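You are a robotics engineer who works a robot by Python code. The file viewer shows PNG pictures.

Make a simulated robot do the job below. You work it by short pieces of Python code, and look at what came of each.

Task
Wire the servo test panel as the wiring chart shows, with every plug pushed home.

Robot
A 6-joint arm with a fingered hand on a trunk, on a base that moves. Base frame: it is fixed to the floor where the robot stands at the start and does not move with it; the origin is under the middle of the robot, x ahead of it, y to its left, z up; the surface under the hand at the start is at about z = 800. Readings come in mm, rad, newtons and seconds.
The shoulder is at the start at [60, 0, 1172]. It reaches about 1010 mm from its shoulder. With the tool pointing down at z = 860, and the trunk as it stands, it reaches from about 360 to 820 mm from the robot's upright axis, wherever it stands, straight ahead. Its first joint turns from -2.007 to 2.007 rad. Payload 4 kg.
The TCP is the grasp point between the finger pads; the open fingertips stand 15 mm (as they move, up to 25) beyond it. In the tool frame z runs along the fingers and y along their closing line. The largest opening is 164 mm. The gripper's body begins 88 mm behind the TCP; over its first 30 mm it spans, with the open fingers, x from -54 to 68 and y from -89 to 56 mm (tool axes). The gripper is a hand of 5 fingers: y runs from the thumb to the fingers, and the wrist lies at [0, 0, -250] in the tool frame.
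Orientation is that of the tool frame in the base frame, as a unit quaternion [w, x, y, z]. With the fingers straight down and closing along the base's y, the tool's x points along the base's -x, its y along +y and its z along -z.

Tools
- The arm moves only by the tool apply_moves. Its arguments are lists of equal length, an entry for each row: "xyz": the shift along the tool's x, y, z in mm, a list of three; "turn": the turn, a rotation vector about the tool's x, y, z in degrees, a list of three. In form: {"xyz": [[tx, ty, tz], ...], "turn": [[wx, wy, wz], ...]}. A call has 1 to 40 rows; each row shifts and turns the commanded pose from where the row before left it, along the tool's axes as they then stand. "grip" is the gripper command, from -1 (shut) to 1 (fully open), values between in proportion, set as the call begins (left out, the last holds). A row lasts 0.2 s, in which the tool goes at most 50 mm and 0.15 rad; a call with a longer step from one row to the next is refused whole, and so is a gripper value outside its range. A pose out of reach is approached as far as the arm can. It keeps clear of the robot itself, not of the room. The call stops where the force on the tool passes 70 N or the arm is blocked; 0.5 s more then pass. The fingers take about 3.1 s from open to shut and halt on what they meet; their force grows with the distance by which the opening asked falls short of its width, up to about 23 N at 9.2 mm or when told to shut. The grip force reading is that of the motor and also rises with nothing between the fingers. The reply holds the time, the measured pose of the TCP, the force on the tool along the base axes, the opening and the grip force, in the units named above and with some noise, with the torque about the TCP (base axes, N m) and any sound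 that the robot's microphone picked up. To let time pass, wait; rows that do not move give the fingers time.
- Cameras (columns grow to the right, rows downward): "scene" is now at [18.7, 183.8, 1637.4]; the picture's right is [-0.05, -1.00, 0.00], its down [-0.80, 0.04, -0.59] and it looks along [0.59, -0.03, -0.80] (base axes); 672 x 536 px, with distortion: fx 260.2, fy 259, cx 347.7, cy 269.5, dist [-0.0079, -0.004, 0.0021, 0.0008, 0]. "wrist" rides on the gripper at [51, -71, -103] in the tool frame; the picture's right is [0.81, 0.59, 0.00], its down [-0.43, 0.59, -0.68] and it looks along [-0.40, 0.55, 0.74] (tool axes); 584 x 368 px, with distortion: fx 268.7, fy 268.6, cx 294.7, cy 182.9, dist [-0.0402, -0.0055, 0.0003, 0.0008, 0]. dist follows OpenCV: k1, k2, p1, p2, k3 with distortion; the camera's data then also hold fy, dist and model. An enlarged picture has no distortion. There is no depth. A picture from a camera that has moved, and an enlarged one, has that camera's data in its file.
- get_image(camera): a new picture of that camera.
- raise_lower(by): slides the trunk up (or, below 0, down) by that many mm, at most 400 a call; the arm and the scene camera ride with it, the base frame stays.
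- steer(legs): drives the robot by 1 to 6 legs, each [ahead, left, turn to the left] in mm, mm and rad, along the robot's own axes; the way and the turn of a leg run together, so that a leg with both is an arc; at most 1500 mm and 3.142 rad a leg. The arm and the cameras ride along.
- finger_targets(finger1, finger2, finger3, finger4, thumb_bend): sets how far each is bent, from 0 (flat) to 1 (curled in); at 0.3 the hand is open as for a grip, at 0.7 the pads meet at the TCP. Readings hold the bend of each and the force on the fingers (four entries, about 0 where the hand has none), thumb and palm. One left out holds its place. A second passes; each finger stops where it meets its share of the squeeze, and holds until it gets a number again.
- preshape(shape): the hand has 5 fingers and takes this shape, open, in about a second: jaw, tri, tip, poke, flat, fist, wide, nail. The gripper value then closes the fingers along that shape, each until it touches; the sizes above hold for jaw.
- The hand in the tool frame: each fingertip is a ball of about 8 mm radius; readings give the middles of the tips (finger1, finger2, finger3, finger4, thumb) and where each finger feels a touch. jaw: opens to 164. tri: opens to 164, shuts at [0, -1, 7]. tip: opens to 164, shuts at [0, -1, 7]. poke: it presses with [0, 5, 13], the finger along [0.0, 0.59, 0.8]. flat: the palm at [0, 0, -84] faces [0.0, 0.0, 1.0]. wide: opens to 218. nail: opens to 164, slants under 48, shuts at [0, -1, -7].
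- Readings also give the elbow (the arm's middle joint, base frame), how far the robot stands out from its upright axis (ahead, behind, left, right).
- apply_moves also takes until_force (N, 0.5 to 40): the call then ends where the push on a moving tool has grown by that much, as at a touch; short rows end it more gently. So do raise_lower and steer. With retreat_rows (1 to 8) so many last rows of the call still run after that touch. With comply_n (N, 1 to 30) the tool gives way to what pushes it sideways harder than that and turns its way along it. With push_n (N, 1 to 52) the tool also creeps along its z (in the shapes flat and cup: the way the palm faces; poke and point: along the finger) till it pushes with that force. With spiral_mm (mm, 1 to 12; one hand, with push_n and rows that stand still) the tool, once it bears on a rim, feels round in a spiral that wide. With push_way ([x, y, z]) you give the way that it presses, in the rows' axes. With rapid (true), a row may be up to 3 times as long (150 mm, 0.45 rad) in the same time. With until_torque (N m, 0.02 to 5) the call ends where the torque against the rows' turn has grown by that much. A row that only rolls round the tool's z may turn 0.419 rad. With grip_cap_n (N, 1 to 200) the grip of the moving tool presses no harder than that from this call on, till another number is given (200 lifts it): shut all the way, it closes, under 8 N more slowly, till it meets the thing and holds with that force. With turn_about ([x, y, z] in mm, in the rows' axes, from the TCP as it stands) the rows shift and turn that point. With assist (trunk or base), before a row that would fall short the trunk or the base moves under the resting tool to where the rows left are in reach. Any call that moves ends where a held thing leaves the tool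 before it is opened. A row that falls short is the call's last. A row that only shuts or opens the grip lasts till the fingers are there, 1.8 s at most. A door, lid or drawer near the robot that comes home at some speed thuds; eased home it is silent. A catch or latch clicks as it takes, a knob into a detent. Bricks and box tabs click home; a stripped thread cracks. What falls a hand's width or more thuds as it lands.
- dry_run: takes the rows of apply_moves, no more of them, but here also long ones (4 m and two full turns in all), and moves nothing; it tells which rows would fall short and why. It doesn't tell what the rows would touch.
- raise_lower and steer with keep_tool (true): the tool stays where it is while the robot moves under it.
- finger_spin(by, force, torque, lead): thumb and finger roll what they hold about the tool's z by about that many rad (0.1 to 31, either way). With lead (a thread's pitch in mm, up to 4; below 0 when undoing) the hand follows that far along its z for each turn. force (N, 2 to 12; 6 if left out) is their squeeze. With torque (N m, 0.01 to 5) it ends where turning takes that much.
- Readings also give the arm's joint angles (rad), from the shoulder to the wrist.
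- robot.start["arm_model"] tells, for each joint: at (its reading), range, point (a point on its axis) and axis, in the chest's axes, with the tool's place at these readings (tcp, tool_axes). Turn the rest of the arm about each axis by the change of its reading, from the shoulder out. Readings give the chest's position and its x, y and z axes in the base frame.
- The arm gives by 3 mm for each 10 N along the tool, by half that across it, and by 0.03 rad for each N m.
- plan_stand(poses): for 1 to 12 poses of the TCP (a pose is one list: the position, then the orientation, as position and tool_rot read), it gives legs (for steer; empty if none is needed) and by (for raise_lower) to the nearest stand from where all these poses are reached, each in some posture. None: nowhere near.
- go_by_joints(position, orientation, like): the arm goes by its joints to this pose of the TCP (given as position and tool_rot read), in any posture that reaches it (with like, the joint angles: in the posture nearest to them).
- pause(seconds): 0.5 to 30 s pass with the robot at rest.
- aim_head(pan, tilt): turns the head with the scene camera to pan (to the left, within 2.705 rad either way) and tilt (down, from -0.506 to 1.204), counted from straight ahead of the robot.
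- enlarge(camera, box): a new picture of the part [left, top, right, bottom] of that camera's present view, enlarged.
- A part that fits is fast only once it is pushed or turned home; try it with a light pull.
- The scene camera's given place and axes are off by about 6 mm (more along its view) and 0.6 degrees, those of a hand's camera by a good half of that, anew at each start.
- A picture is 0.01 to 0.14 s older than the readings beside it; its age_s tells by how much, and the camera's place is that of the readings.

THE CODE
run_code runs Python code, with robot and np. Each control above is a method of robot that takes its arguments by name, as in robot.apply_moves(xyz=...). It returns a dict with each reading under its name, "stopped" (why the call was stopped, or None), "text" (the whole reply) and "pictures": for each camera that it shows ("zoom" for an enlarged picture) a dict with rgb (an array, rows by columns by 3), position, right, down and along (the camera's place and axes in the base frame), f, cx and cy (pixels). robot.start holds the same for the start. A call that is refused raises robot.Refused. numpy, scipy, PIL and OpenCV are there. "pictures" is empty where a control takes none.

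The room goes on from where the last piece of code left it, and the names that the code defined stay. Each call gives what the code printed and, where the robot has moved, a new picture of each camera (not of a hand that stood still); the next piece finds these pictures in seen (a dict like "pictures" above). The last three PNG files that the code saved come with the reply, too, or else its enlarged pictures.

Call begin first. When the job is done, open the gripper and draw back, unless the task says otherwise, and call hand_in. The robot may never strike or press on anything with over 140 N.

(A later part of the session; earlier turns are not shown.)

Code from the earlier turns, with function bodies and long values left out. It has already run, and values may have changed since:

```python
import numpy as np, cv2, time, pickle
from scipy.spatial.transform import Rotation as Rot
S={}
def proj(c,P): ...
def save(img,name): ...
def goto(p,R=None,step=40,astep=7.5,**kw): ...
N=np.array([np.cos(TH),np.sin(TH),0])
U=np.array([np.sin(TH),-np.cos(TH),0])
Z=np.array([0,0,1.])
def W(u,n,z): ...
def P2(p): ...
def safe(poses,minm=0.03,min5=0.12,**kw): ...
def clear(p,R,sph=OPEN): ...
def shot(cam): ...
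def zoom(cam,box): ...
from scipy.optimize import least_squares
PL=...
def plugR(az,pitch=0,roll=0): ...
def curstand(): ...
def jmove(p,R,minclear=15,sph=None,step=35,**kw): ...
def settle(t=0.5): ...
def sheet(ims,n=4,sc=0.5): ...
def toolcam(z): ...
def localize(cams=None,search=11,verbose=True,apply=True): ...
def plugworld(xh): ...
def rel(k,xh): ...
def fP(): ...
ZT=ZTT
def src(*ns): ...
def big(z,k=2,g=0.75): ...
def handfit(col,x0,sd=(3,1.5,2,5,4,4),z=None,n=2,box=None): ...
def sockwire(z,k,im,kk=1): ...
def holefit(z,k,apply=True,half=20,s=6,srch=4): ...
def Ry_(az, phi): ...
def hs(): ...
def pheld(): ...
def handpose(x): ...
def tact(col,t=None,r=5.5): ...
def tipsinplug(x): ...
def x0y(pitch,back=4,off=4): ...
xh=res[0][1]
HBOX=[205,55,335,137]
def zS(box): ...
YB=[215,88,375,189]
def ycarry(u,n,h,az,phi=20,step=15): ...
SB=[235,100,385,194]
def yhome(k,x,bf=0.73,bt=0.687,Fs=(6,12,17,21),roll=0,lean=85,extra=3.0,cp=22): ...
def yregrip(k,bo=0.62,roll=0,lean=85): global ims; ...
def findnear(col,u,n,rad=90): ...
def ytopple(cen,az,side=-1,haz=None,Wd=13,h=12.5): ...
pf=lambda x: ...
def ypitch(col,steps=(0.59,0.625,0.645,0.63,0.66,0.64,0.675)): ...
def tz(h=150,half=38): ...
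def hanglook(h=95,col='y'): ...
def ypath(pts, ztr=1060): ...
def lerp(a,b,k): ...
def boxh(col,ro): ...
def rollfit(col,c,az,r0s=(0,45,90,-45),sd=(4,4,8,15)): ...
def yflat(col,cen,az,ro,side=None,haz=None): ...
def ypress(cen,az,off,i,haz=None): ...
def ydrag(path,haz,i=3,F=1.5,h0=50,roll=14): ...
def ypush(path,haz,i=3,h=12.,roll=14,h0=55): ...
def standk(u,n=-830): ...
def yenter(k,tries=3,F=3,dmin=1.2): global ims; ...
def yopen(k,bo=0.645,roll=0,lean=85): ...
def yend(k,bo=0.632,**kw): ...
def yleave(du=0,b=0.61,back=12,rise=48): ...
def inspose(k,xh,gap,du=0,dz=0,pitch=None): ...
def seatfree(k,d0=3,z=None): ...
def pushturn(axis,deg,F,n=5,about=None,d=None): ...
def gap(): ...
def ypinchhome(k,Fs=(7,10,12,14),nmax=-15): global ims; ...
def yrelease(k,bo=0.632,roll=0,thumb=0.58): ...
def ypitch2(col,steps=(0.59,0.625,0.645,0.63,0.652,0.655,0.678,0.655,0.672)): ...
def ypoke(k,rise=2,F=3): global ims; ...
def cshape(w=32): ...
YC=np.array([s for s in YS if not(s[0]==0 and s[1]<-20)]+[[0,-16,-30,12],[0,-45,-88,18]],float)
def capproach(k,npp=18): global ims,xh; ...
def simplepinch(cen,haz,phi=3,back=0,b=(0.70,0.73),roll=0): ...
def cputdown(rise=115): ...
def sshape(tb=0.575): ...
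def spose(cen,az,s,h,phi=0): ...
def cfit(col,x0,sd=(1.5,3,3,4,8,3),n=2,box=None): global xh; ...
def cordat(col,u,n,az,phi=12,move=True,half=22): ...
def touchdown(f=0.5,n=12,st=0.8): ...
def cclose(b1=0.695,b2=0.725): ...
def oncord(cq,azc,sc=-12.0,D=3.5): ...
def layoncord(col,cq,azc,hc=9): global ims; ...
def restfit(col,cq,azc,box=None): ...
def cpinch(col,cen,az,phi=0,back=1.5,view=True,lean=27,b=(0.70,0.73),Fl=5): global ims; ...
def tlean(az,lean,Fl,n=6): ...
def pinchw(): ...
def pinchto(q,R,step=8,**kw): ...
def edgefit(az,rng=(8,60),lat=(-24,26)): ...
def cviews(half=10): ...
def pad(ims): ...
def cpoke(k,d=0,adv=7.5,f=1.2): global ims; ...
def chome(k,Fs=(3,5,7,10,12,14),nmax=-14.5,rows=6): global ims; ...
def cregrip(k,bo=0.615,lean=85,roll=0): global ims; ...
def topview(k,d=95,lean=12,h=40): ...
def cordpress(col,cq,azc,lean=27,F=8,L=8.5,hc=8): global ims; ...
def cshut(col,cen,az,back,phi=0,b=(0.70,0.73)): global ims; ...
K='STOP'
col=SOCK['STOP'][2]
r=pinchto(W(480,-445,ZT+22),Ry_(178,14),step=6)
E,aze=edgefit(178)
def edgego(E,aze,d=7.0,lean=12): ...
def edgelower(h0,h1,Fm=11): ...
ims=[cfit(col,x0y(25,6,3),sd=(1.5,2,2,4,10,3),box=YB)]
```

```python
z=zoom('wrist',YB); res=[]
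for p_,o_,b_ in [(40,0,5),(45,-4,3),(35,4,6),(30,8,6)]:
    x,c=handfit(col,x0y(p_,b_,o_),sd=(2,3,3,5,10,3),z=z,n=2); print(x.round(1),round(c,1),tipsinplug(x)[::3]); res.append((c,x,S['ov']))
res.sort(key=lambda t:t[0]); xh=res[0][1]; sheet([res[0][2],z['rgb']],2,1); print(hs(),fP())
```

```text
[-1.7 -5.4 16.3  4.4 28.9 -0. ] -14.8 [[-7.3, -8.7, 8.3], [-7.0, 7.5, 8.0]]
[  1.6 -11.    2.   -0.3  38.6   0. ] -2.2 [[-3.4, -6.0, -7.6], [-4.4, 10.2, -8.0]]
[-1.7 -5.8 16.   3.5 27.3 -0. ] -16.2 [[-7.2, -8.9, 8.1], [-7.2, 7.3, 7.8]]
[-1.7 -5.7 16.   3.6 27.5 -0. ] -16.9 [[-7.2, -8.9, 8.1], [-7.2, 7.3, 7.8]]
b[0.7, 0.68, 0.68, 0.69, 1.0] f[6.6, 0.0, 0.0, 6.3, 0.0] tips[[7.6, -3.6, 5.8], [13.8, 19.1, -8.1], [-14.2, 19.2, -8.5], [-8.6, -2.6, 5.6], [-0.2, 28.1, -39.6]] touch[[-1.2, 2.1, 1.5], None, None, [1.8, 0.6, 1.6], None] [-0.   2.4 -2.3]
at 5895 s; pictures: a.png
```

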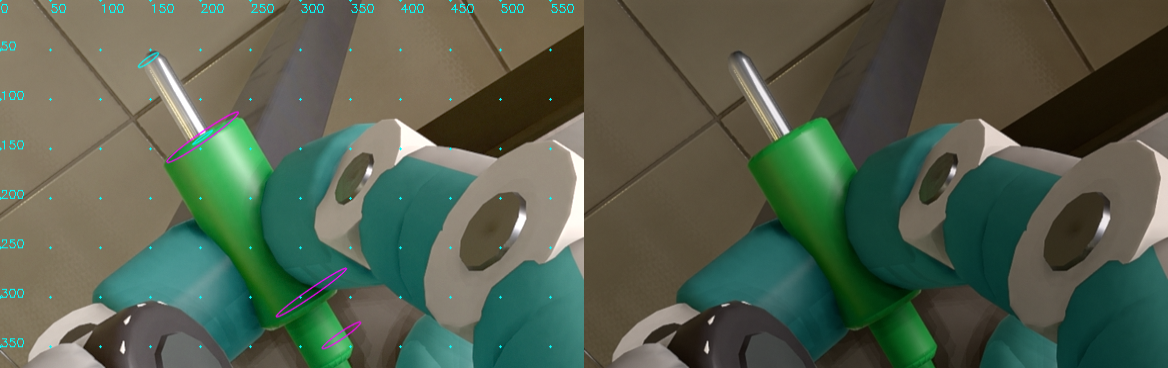

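```python
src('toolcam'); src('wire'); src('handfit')
zt=toolcam(z); print(zt['f'],zt['position'])
def manfit(pts,dias,x0):
    def f(x):
        c,Rm=handpose(np.r_[x,0]); r=[]
        for s_,uv in pts: r+=list(proj(zt,c+Rm[:,0]*s_)-np.array(uv))
        for s_,d in dias:
            p=c+Rm[:,0]*s_; v=p-zt['position']; l=np.cross(v,Rm[:,0]); l/=np.linalg.norm(l); r.append(np.linalg.norm(proj(zt,p+l*6.4)-proj(zt,p-l*6.4))-d)
        return np.array(r)
    s=least_squares(f,x0[:5]); print(s.x.round(1),s.fun.round(1)); return np.r_[s.x,0]
x=manfit([(27.5,(152,54)),(14,(201,141)),(-14,(299,308))],[(14,84),(-14,83)],xh); print(tipsinplug(x))
save(cv2.resize(z['rgb'],None,fx=2,fy=2,interpolation=cv2.INTER_CUBIC),'a.png')
```

```text
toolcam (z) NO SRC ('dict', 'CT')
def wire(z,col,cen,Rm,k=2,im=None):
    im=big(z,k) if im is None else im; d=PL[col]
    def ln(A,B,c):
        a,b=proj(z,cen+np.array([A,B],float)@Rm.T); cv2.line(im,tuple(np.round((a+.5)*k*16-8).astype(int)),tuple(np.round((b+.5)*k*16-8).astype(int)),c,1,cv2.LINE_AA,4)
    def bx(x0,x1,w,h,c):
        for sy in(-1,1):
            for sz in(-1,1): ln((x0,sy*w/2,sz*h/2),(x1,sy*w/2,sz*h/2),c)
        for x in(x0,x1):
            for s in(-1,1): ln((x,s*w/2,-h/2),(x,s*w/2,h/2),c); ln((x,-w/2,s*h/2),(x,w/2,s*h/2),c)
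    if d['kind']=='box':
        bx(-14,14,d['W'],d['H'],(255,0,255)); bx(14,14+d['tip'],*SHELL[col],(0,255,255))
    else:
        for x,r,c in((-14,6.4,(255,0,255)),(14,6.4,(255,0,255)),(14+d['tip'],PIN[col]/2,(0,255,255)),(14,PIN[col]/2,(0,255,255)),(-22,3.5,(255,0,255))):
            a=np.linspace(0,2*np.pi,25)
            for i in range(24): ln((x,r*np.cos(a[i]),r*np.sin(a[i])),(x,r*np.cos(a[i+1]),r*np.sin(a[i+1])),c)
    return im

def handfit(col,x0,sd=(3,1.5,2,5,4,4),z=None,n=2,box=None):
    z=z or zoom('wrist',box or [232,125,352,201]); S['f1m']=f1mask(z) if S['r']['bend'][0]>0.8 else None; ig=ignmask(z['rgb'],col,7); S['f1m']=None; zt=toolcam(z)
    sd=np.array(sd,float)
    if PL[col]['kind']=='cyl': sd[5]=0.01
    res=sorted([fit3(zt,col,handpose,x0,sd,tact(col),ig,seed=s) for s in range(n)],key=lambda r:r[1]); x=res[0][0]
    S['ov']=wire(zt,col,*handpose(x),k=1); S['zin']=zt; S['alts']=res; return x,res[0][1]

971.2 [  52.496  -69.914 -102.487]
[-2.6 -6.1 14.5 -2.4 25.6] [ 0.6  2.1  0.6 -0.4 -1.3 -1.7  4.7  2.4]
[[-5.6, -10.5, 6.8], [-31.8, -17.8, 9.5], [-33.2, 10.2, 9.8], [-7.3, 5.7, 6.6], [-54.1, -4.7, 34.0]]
at 5895 s; pictures: a.png
```

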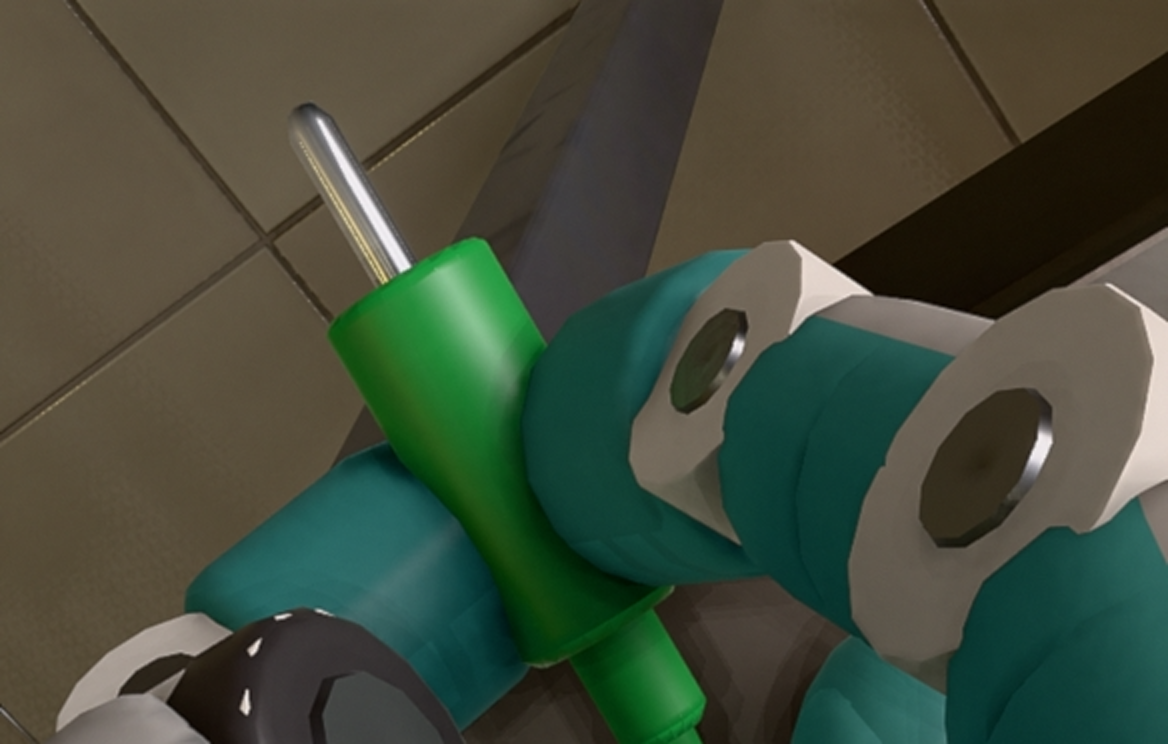

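```python
a=S['ep'][1]
goto(S['p']+Z*6,step=1.5); settle(0.5); print(hs(),gap(),fP())
goto(S['p']+Z*22,step=4); goto(S['p']-a*45+Z*8,step=6); settle(0.5); print(hs(),gap(),fP())
z=zoom('wrist',YB); save(cv2.resize(z['rgb'],None,fx=2,fy=2,interpolation=cv2.INTER_CUBIC),'a.png'); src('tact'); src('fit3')
```

```text
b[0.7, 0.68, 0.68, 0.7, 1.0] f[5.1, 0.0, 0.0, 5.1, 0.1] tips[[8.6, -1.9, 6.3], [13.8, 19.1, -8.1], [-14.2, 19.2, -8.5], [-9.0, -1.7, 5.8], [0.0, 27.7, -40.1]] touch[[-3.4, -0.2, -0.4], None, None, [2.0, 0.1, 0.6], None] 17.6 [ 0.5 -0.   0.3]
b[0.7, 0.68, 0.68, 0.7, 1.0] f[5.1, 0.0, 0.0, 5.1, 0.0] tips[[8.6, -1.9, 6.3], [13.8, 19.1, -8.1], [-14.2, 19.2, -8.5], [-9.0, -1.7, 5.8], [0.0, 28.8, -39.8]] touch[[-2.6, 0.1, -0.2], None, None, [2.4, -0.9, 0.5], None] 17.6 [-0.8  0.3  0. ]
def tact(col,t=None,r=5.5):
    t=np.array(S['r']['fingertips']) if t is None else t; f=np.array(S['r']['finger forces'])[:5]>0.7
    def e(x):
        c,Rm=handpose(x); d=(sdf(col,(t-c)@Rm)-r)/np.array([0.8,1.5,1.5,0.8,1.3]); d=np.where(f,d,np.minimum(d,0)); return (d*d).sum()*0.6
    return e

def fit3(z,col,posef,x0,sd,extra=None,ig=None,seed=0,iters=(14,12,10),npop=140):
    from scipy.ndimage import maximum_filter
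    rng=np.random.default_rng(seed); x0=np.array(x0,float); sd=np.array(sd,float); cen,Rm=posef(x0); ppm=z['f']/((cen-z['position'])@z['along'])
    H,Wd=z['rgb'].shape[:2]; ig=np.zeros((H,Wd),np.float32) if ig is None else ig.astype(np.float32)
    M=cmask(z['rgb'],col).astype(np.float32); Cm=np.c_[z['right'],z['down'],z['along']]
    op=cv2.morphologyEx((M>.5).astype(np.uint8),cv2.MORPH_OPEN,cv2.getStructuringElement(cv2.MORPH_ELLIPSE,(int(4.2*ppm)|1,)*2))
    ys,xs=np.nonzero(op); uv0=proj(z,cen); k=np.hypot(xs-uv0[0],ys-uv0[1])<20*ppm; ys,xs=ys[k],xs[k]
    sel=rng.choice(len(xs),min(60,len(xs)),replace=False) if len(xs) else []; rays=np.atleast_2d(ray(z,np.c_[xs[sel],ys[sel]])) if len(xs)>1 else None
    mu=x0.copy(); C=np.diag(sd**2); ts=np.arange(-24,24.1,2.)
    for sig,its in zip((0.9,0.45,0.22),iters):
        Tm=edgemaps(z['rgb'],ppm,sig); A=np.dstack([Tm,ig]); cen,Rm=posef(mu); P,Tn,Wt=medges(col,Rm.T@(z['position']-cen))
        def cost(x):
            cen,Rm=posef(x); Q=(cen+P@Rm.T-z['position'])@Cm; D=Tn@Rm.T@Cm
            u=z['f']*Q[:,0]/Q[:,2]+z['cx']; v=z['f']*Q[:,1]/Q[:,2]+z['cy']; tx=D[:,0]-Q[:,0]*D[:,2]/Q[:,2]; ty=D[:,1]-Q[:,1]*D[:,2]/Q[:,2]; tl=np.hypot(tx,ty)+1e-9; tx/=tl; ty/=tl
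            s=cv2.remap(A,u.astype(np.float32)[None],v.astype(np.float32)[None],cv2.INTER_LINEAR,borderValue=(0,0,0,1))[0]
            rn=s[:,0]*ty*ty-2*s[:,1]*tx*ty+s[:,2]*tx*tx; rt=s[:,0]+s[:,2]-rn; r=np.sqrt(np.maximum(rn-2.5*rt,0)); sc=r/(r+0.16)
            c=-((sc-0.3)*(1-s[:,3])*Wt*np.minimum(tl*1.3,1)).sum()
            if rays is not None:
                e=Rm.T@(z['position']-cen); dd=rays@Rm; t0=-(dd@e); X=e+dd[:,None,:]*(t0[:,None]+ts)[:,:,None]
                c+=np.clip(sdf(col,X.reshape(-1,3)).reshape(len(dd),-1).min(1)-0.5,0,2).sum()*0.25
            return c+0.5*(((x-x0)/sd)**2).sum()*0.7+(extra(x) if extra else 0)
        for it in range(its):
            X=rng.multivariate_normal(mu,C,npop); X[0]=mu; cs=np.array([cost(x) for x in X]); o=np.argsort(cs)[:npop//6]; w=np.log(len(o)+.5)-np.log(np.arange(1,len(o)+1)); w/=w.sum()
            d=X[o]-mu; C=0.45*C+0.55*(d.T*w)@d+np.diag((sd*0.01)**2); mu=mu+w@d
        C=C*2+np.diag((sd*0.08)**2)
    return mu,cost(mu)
at 5901 s; pictures: scene, wrist, a.png
```

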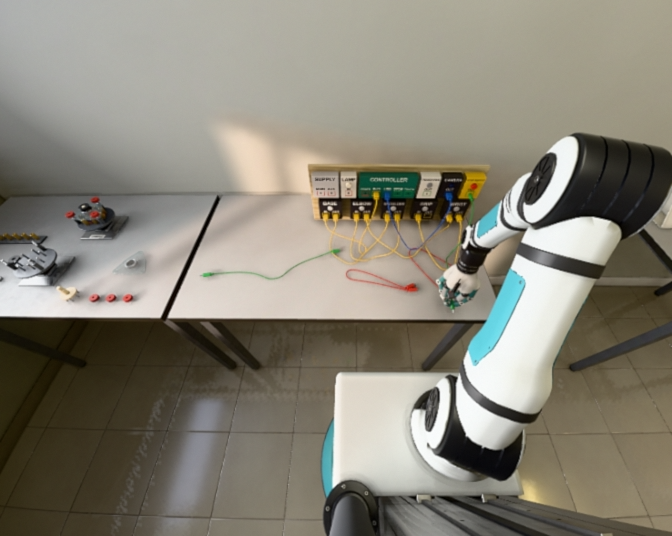

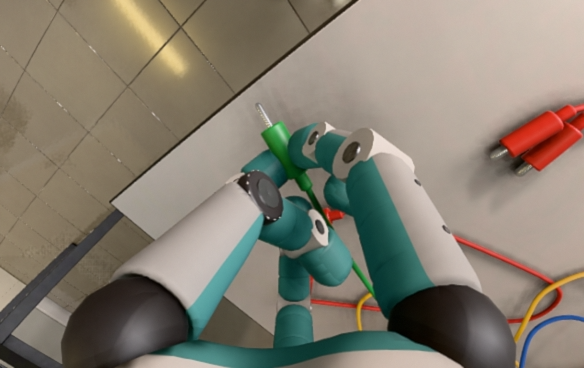

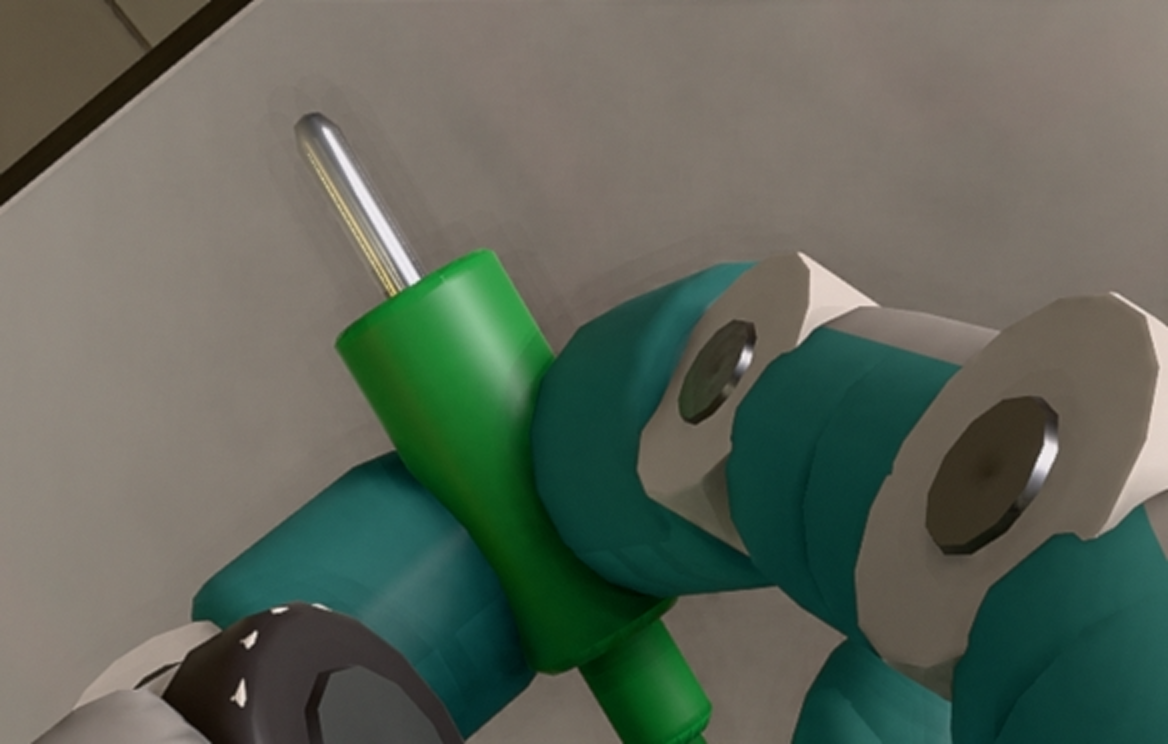

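```python
_tact0=tact
def tact(col,t=None,r=None):
    if r is None:
        r=5.5
        if PL[col]['kind']=='cyl' and pheld() and gap()<20.5 and S.get('deep'): r=max(1.5,gap()/2-6.4+0.3)
    return _tact0(col,t,r)
S['deep']=True
ims=[cfit(col,x0y(42,7,0.5),sd=(1.5,2,2,4,8,3),box=YB,n=3)]; print([ (a.round(1),round(b,1)) for a,b in S['alts']]); sheet(ims,1,1)
```

```text
xh [-0.4 -7.4  9.1  0.6 30.5 -0. ] -22.5 [[-6.2, -8.9, -0.4], [-31.7, -13.9, 1.4], [-31.7, 14.2, 1.7], [-6.5, 8.7, -0.0], [-56.0, 0.2, 23.8]]
[(array([-0.4, -7.4,  9.1,  0.6, 30.5, -0. ]), np.float64(-22.5)), (array([-0.4, -7.2,  9.2,  0.9, 31.8, -0. ]), np.float64(-22.4)), (array([-0.4, -7.3,  9.1,  0.9, 31.5, -0. ]), np.float64(-22.3))]
at 5901 s; pictures: a.png
```

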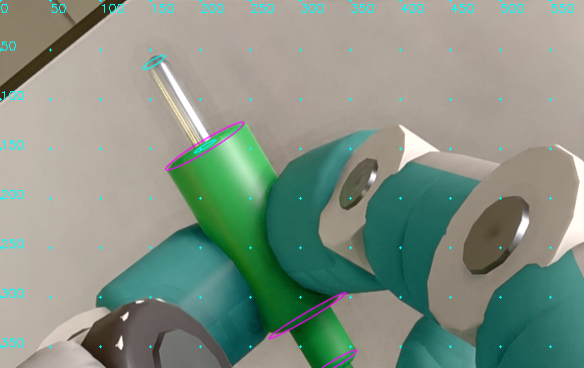

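```python
S['np']=0; S['holding']=True
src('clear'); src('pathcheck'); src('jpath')
for g_ in (40,14,0,-6,-10):
    p,R=inspose(K,xh,g_); print(g_,P2(p).round(),np.round(clear(p,R,YC),1))
print(curstand(),S['r']['joint angles'])
```

```text
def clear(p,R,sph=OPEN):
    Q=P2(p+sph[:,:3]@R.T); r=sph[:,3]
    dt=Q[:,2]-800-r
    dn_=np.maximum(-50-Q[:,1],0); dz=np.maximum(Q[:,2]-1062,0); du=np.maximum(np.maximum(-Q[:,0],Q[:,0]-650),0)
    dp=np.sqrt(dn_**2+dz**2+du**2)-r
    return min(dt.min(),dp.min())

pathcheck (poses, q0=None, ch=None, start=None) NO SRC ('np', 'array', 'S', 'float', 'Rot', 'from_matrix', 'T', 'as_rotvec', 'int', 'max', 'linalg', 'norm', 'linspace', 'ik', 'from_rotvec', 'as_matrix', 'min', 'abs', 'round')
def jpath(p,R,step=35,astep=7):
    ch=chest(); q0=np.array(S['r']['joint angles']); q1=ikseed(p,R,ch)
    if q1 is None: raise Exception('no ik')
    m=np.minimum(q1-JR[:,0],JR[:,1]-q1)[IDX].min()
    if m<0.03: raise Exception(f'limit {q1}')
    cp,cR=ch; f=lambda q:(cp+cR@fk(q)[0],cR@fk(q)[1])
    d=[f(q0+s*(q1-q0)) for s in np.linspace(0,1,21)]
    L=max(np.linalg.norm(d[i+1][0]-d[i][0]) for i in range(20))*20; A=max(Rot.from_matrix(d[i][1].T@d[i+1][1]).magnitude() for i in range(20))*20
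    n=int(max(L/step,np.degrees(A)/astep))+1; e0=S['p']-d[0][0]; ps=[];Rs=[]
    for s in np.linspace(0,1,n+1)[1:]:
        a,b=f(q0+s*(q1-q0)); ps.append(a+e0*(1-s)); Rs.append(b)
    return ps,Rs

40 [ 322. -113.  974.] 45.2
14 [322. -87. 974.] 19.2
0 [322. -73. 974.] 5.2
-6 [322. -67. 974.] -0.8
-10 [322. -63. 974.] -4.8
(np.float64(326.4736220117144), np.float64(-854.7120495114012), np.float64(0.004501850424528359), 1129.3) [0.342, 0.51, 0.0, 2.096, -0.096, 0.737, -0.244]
at 5901 s; pictures: none, as the robot has not moved
```

```python
ycarry(440,-370,65,145,phi=25,step=12); print(gap())
ycarry(380,-310,110,100,phi=30,step=12); print(gap())
standk(75); print(hs(),gap())
ycarry(345,-260,150,55,phi=31,step=12); print(gap())
ims=[cfit(col,xh,sd=(1.5,2,2,4,6,3),box=YB,n=2)]; sheet(ims,1,1)
```

```text
carry [ 438. -371.  865.] [ 0.2 -0.2  0. ] [5.1, 0.0, 0.1, 5.2, 0.0, 0.2] [0.323, 0.677, 0.0, 1.773, 0.14, 1.115, 0.195]
17.6
carry [ 380. -309.  910.] [-0.1 -0.1  0.2] [5.1, 0.0, 0.1, 5.2, 0.0, 0.0] [0.328, 0.604, 0.0, 1.789, 0.52, 1.08, 0.742]
17.6
stand None [  81.88 -831.69   -0.   1128.7 ]
b[0.7, 0.68, 0.68, 0.7, 1.0] f[5.0, 0.1, 0.0, 5.1, 0.0] tips[[8.6, -1.9, 6.3], [13.8, 19.1, -8.1], [-14.2, 19.2, -8.5], [-9.0, -1.7, 5.8], [0.0, 28.8, -39.8]] touch[[-2.5, 0.6, 0.0], None, None, [2.0, -0.4, 0.5], None] 17.6
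carry [ 345. -261.  949.] [ 0.2 -0.2 -0.2] [5.2, 0.0, 0.0, 5.1, 0.1, 0.0] [0.695, 0.611, 0.0, 1.662, 0.648, 1.026, 1.093]
17.6
xh [-0.1 -8.   8.8 -0.9 24.6 -0. ] -33.6 [[-6.4, -8.8, -0.2], [-31.4, -14.4, 4.1], [-32.1, 13.6, 4.5], [-7.1, 8.8, 0.1], [-53.7, -1.2, 29.2]]
at 5915 s; pictures: scene, wrist, a.png
```

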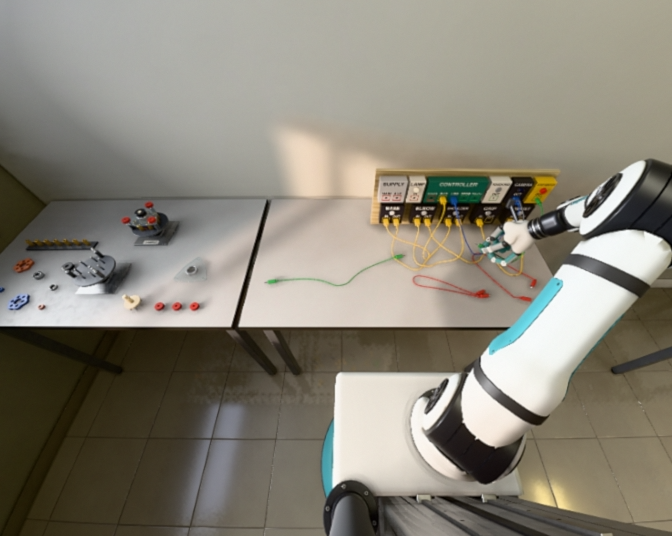

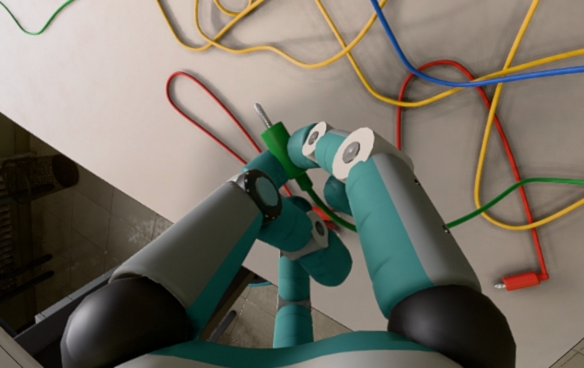

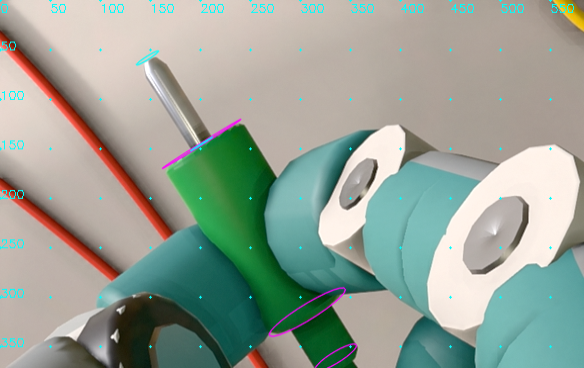

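```python
ycarry(328,-200,172,20,phi=25,step=12)
p,R=inspose(K,xh,45); print(np.round(clear(p,R,YC),1),[np.round(clear(*inspose(K,xh,g_),YC),1) for g_ in (14,0,-8)])
jmove(p,R,sph=YC,step=8,minclear=5); settle(0.6); print(S['r']['joint angles'],gap())
try: localize()
except Exception as e: print(e)
ims=[cfit(col,xh,sd=(1.5,2,2,4,6,3),box=YB,n=2)]; print(rel(K,xh)); sheet(ims,1,1)
```

```text
carry [ 328. -201.  972.] [-0.1 -0.4 -0.1] [5.1, 0.1, 0.1, 5.1, 0.0, 0.0] [0.532, 0.508, 0.0, 1.728, 0.539, 0.695, 1.874]
38.7 [np.float64(16.8), np.float64(4.0), np.float64(-2.8)]
[0.407, 0.621, 0.0, 1.531, 0.305, 0.613, 2.496] 17.6
no frames
xh [ 0.2 -8.4  7.9 -0.6 25.  -0. ] -34.0 [[-6.4, -8.4, -1.3], [-31.5, -13.9, 2.9], [-32.1, 14.1, 3.2], [-7.0, 9.2, -0.9], [-53.2, -0.1, 28.6]]
[ -0.76   2.13 -45.21]
at 5920 s; pictures: scene, wrist, a.png
```

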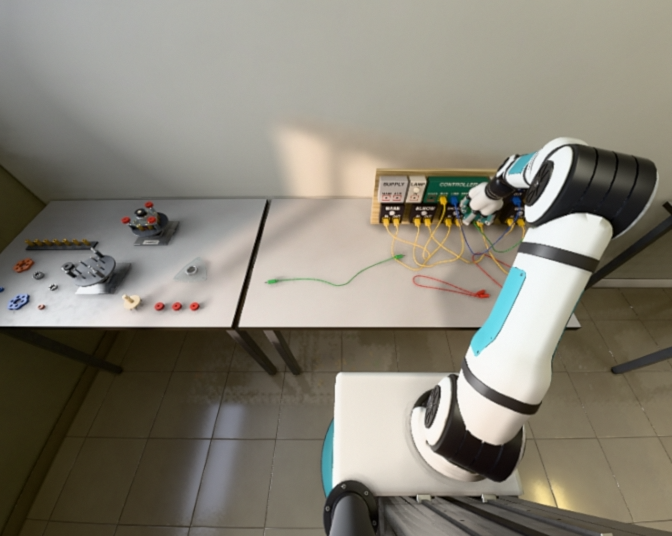

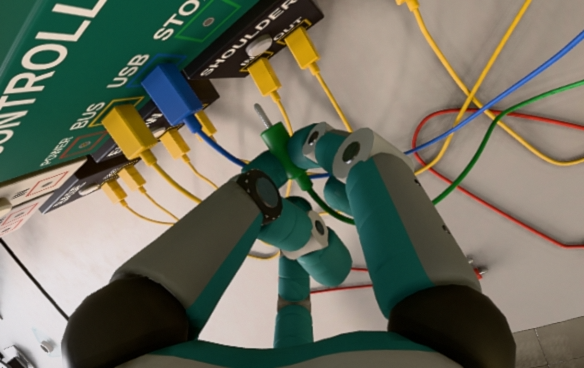

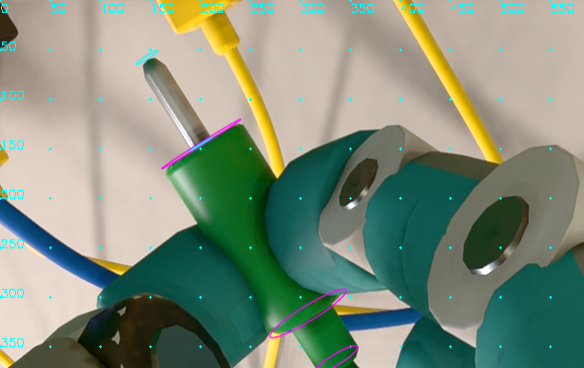

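```python
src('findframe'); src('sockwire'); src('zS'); print(HBOX,SB)
c=shot('wrist'); im=big(c,2)
for k in ['STOP','USB','BUS','POWER','TOUCH','SH_IN','SH_OUT']: im=sockwire(c,k,im,2)
save(im,'a.png')
```

```text
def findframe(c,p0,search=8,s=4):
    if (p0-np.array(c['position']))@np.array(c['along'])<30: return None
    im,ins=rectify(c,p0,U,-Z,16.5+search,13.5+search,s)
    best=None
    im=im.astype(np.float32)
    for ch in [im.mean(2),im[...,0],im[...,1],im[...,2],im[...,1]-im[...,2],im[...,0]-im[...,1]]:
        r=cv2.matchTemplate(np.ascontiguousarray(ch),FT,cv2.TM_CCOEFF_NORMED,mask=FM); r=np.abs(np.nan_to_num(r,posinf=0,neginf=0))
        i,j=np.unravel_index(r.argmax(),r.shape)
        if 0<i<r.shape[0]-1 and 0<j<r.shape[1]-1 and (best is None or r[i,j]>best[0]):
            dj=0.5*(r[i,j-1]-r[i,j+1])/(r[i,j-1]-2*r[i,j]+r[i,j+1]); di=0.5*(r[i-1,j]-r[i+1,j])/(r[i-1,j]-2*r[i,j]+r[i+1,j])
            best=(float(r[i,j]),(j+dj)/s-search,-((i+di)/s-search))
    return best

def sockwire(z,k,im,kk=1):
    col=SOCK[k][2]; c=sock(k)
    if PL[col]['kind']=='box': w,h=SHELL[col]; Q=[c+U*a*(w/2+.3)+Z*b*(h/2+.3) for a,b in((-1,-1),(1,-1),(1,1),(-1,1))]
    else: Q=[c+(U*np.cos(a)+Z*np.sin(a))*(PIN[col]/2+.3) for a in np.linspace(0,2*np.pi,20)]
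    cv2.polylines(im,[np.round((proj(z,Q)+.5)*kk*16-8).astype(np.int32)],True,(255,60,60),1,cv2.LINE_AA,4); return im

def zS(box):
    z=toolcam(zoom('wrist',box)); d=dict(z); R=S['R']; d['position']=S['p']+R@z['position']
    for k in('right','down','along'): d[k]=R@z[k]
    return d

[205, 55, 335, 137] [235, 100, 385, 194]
at 5920 s; pictures: a.png
```

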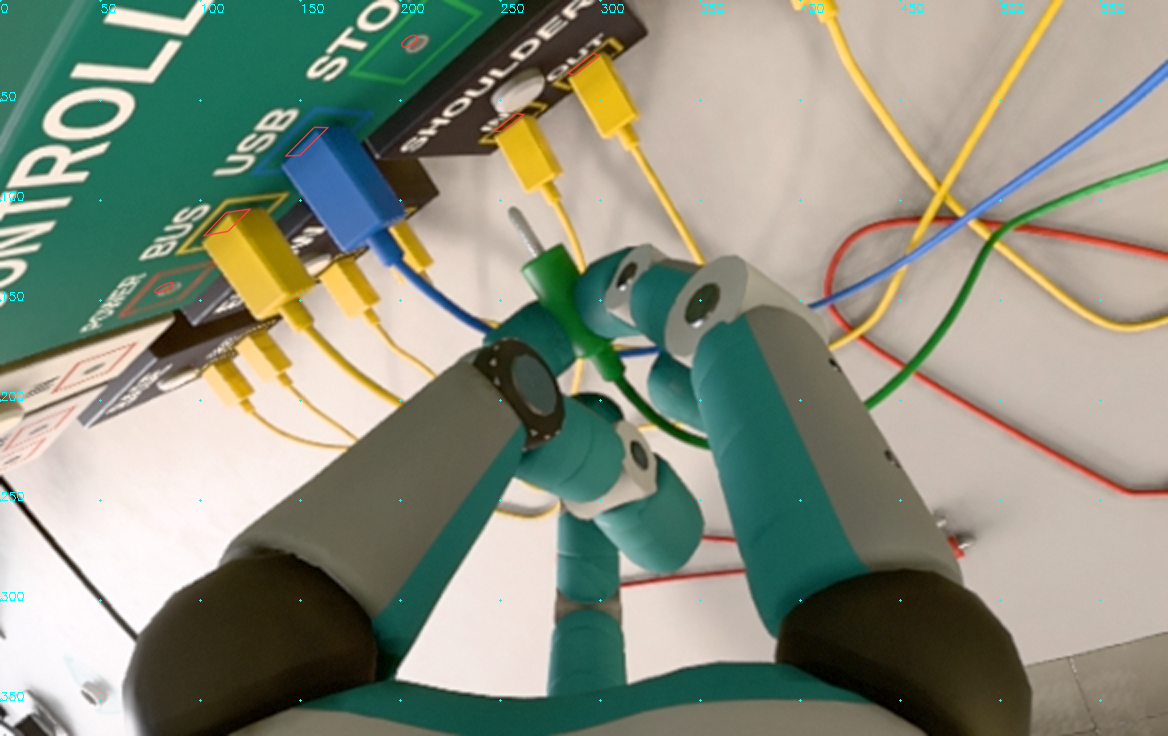

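```python
S['roll']=10
print([np.round(clear(*inspose(K,xh,g_),YC),1) for g_ in (14,0,-8)])
def whoclose(p,R,sph=YC):
    Q=P2(p+sph[:,:3]@R.T); r=sph[:,3]; d=np.sqrt(np.maximum(-35-Q[:,1],0)**2+np.maximum(Q[:,2]-1060,0)**2)-r
    for i in np.argsort(d)[:4]: print('  ',sph[i].round(),Q[i].round(),d[i].round(1))
whoclose(*inspose(K,xh,-8))
S['dzs']=0
safe([inspose(K,xh,30),inspose(K,xh,14)],step=6,until_force=2.5); settle(0.6); print(fP(),gap(),S['r']['joint angles'])
holefit(zS(HBOX),K); ims=[cfit(col,xh,sd=(1,1.5,1.5,3,4,3),box=YB,n=2)]; print(rel(K,xh)); ims+=cviews(); sheet(pad(ims),2,1)
```

```text
[np.float64(9.6), np.float64(3.6), np.float64(-3.4)]
   [  52.  -70. -110.   26.] [ 396.  -48. 1092.] 8.1
   [  0. -45. -88.  18.] [ 340.  -62. 1070.] 10.8
   [20. -7.  6.  9.] [342. -56. 967.] 12.3
   [-20.  -7.   6.   9.] [302. -57. 974.] 12.8
[-0.1  0.1 -0.1] 17.6 [0.445, 0.749, 0.0, 1.335, 0.487, 0.782, 2.419]
hole apparent -2.6,-3.7 score 33,-6 -> du -0.3 dn -1.0 dz -0.0
xh [ 0.1 -8.3  8.3 -0.9 23.9 -0. ] -33.6 [[-6.5, -8.6, -0.7], [-31.5, -14.2, 3.9], [-32.2, 13.7, 4.2], [-7.2, 8.9, -0.3], [-52.8, -0.5, 30.0]]
[ -0.26  -1.35 -13.79]
at 5923 s; pictures: scene, wrist, a.png
```

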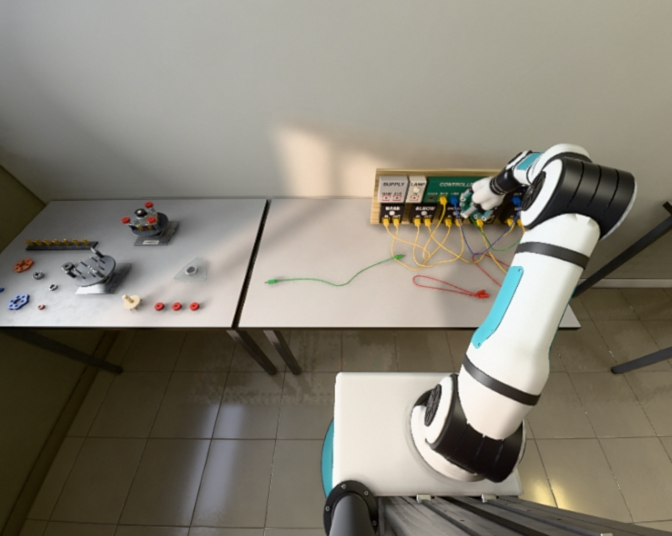

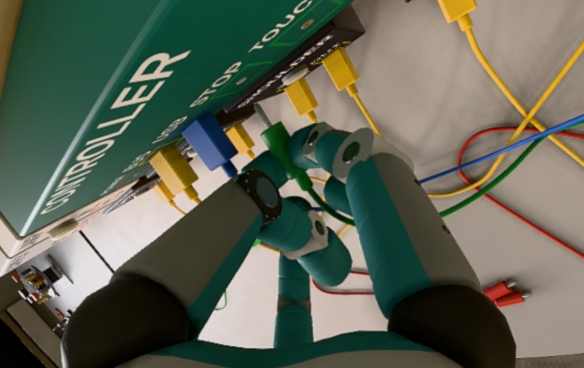

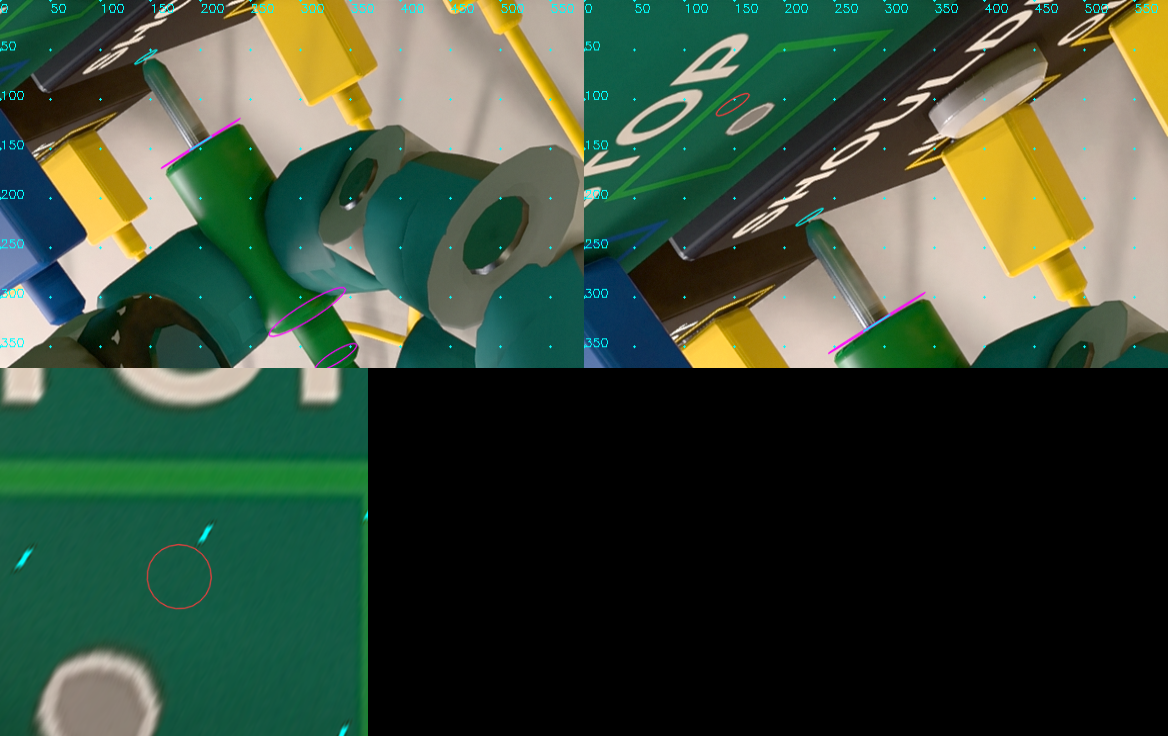

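```python
ok=holefit(zS(HBOX),K,srch=10,half=26); ok=holefit(zS(HBOX),K); print(rel(K,xh)); ims=cviews()
if ok:
    p,R=inspose(K,xh,7,dz=S.get('dzs',0)); r=goto(p,R,step=3,until_force=2); settle(0.6); print(r['stopped'],fP())
    holefit(zS(HBOX),K); print(rel(K,xh)); ims+=cviews()
sheet(pad(ims),2,1)
```

```text
hole apparent -2.6,-6.2 score 39,39 -> du 1.3 dn -1.7 dz -0.1
hole apparent -0.7,-0.2 score 49,57 -> du -0.6 dn -0.1 dz -0.0
[ -1.    -1.35 -12.02]
None [-0.2 -0.2  0.3]
hole apparent 0.7,-1.0 score 48,49 -> du 1.3 dn -0.2 dz -0.0
[-1.68 -1.48 -6.73]
at 5924 s; pictures: scene, wrist, a.png
```

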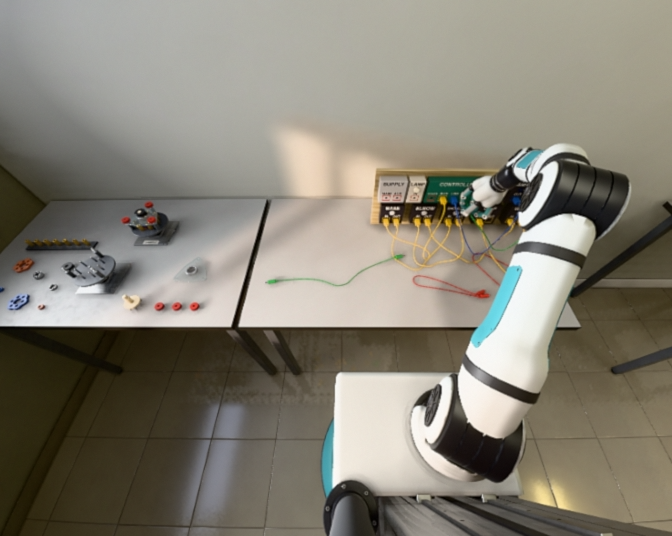

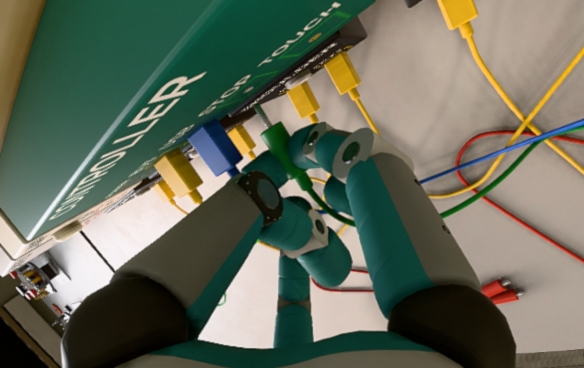

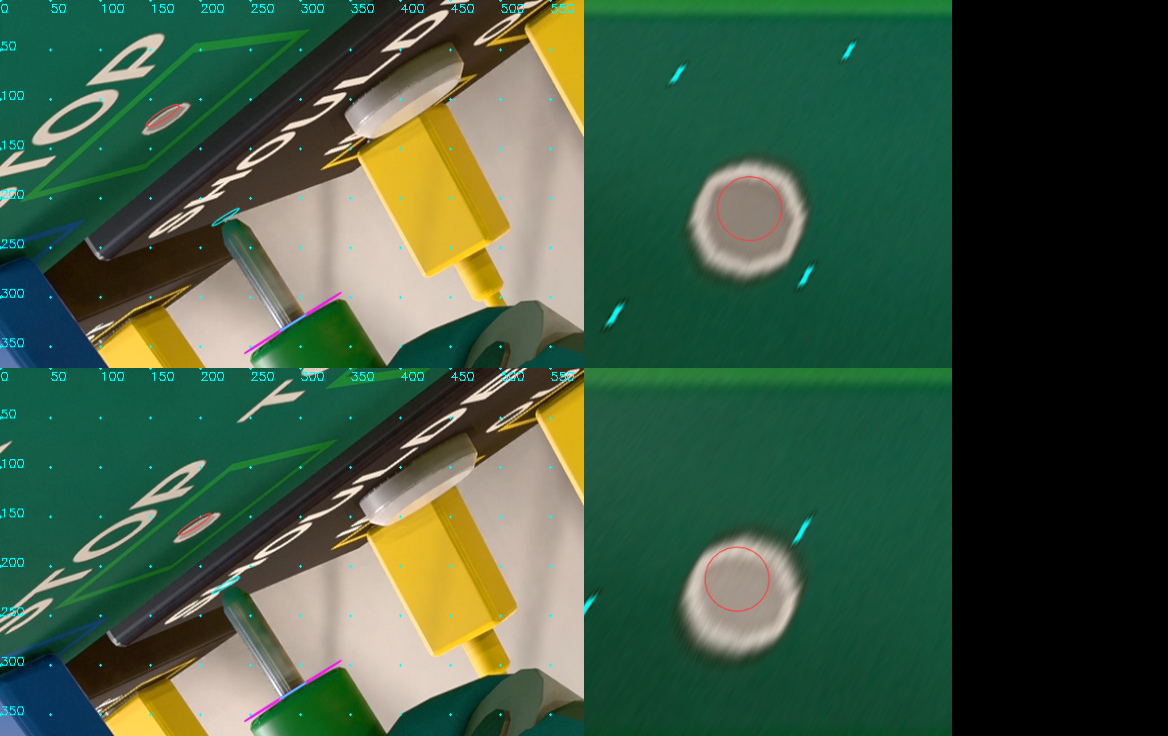

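```python
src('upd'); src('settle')
def avgpose(n=6):
    ps=[];Rs=[]
    for i in range(n): settle(0.5); ps.append(S['p'].copy()); Rs.append(S['R'].copy())
    S['p']=np.mean(ps,0); S['R']=Rot.from_matrix(np.array(Rs)).mean().as_matrix(); return np.std(ps,0).round(2)
print(avgpose(8)); holefit(zS(HBOX),K); e=rel(K,xh); print(e)
c_,Rm_=plugworld(xh); print('dir',(Rm_[:,0]@U).round(3),Rm_[2,0].round(3))
```

```text
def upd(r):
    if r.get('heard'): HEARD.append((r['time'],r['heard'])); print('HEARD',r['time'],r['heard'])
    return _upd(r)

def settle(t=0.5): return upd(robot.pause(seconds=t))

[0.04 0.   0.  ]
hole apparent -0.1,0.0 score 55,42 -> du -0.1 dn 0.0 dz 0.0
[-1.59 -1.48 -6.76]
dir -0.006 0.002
at 5928 s; pictures: scene, wrist, 7192_zoom.png
```

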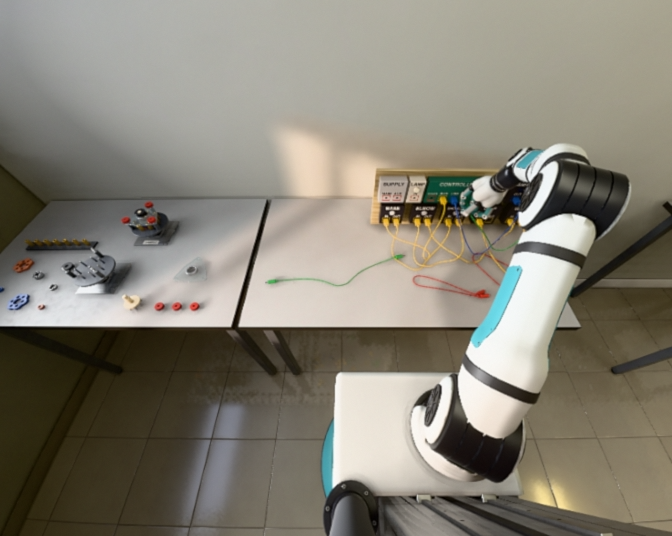

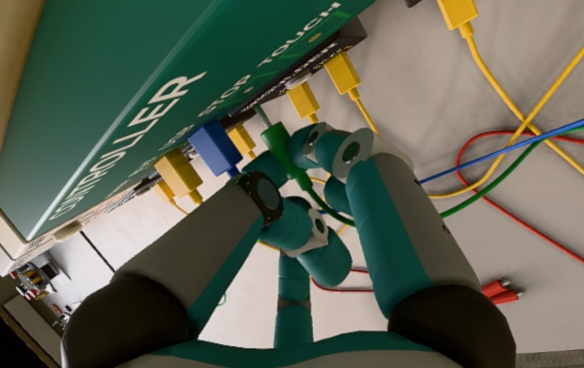

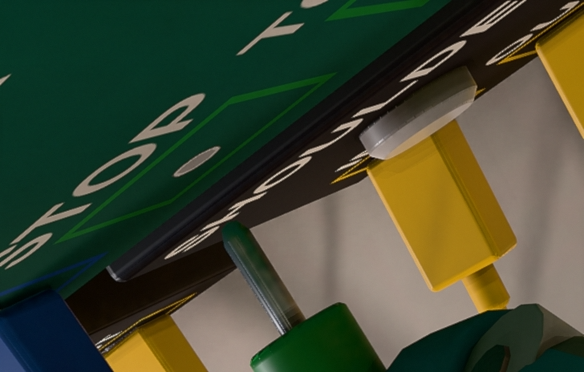

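```python
def calign(k,g=2.5,du=0,dz=0,n=4,tol=0.5):
    for i in range(n):
        e=rel(k,xh)-np.array([du,dz+S.get('dzs',0),-g])
        if np.hypot(e[0],e[1])<tol and abs(e[2])<1.0: break
        goto(S['p']-U*e[0]-Z*e[1]-N*e[2],step=2,until_force=2); settle(0.5); holefit(zS(HBOX),k); print(rel(k,xh),fP())
calign(K,2.5,dz=0.3); ims=cviews()
cpoke(K,0,adv=6.5,f=1.0); sheet(pad(ims),2,1)
```

```text
hole apparent -1.4,1.6 score 38,37 -> du -2.4 dn 0.2 dz 0.0
[ 0.34  2.62 -2.97] [-0.2  0.  -0.1]
hole apparent 1.2,0.8 score 28,38 -> du 0.7 dn 0.1 dz 0.0
[ 0.81  0.72 -2.85] [ 0.3  0.1 -0.2]
hole apparent 3.5,-1.1 score 11,-1 -> du 4.2 dn -0.2 dz -0.0
[-0.54  1.42 -1.65] [-0.4 -0.2 -0.2]
hole apparent 1.9,2.5 score 53,31 -> du 0.3 dn 0.4 dz 0.0
[-0.32 -1.48 -3.44] [ 0.  -0.   0.3]
hole apparent -3.6,-3.1 score 24,-0 -> du -1.6 dn -0.4 dz -0.0
poke True [-2.06 -2.18 -0.06] [-0.  -0.2 -0.4] [5.2, 0.1, 0.1, 5.2, 0.0, 0.0] 17.6
at 5936 s; pictures: scene, wrist, a.png
```

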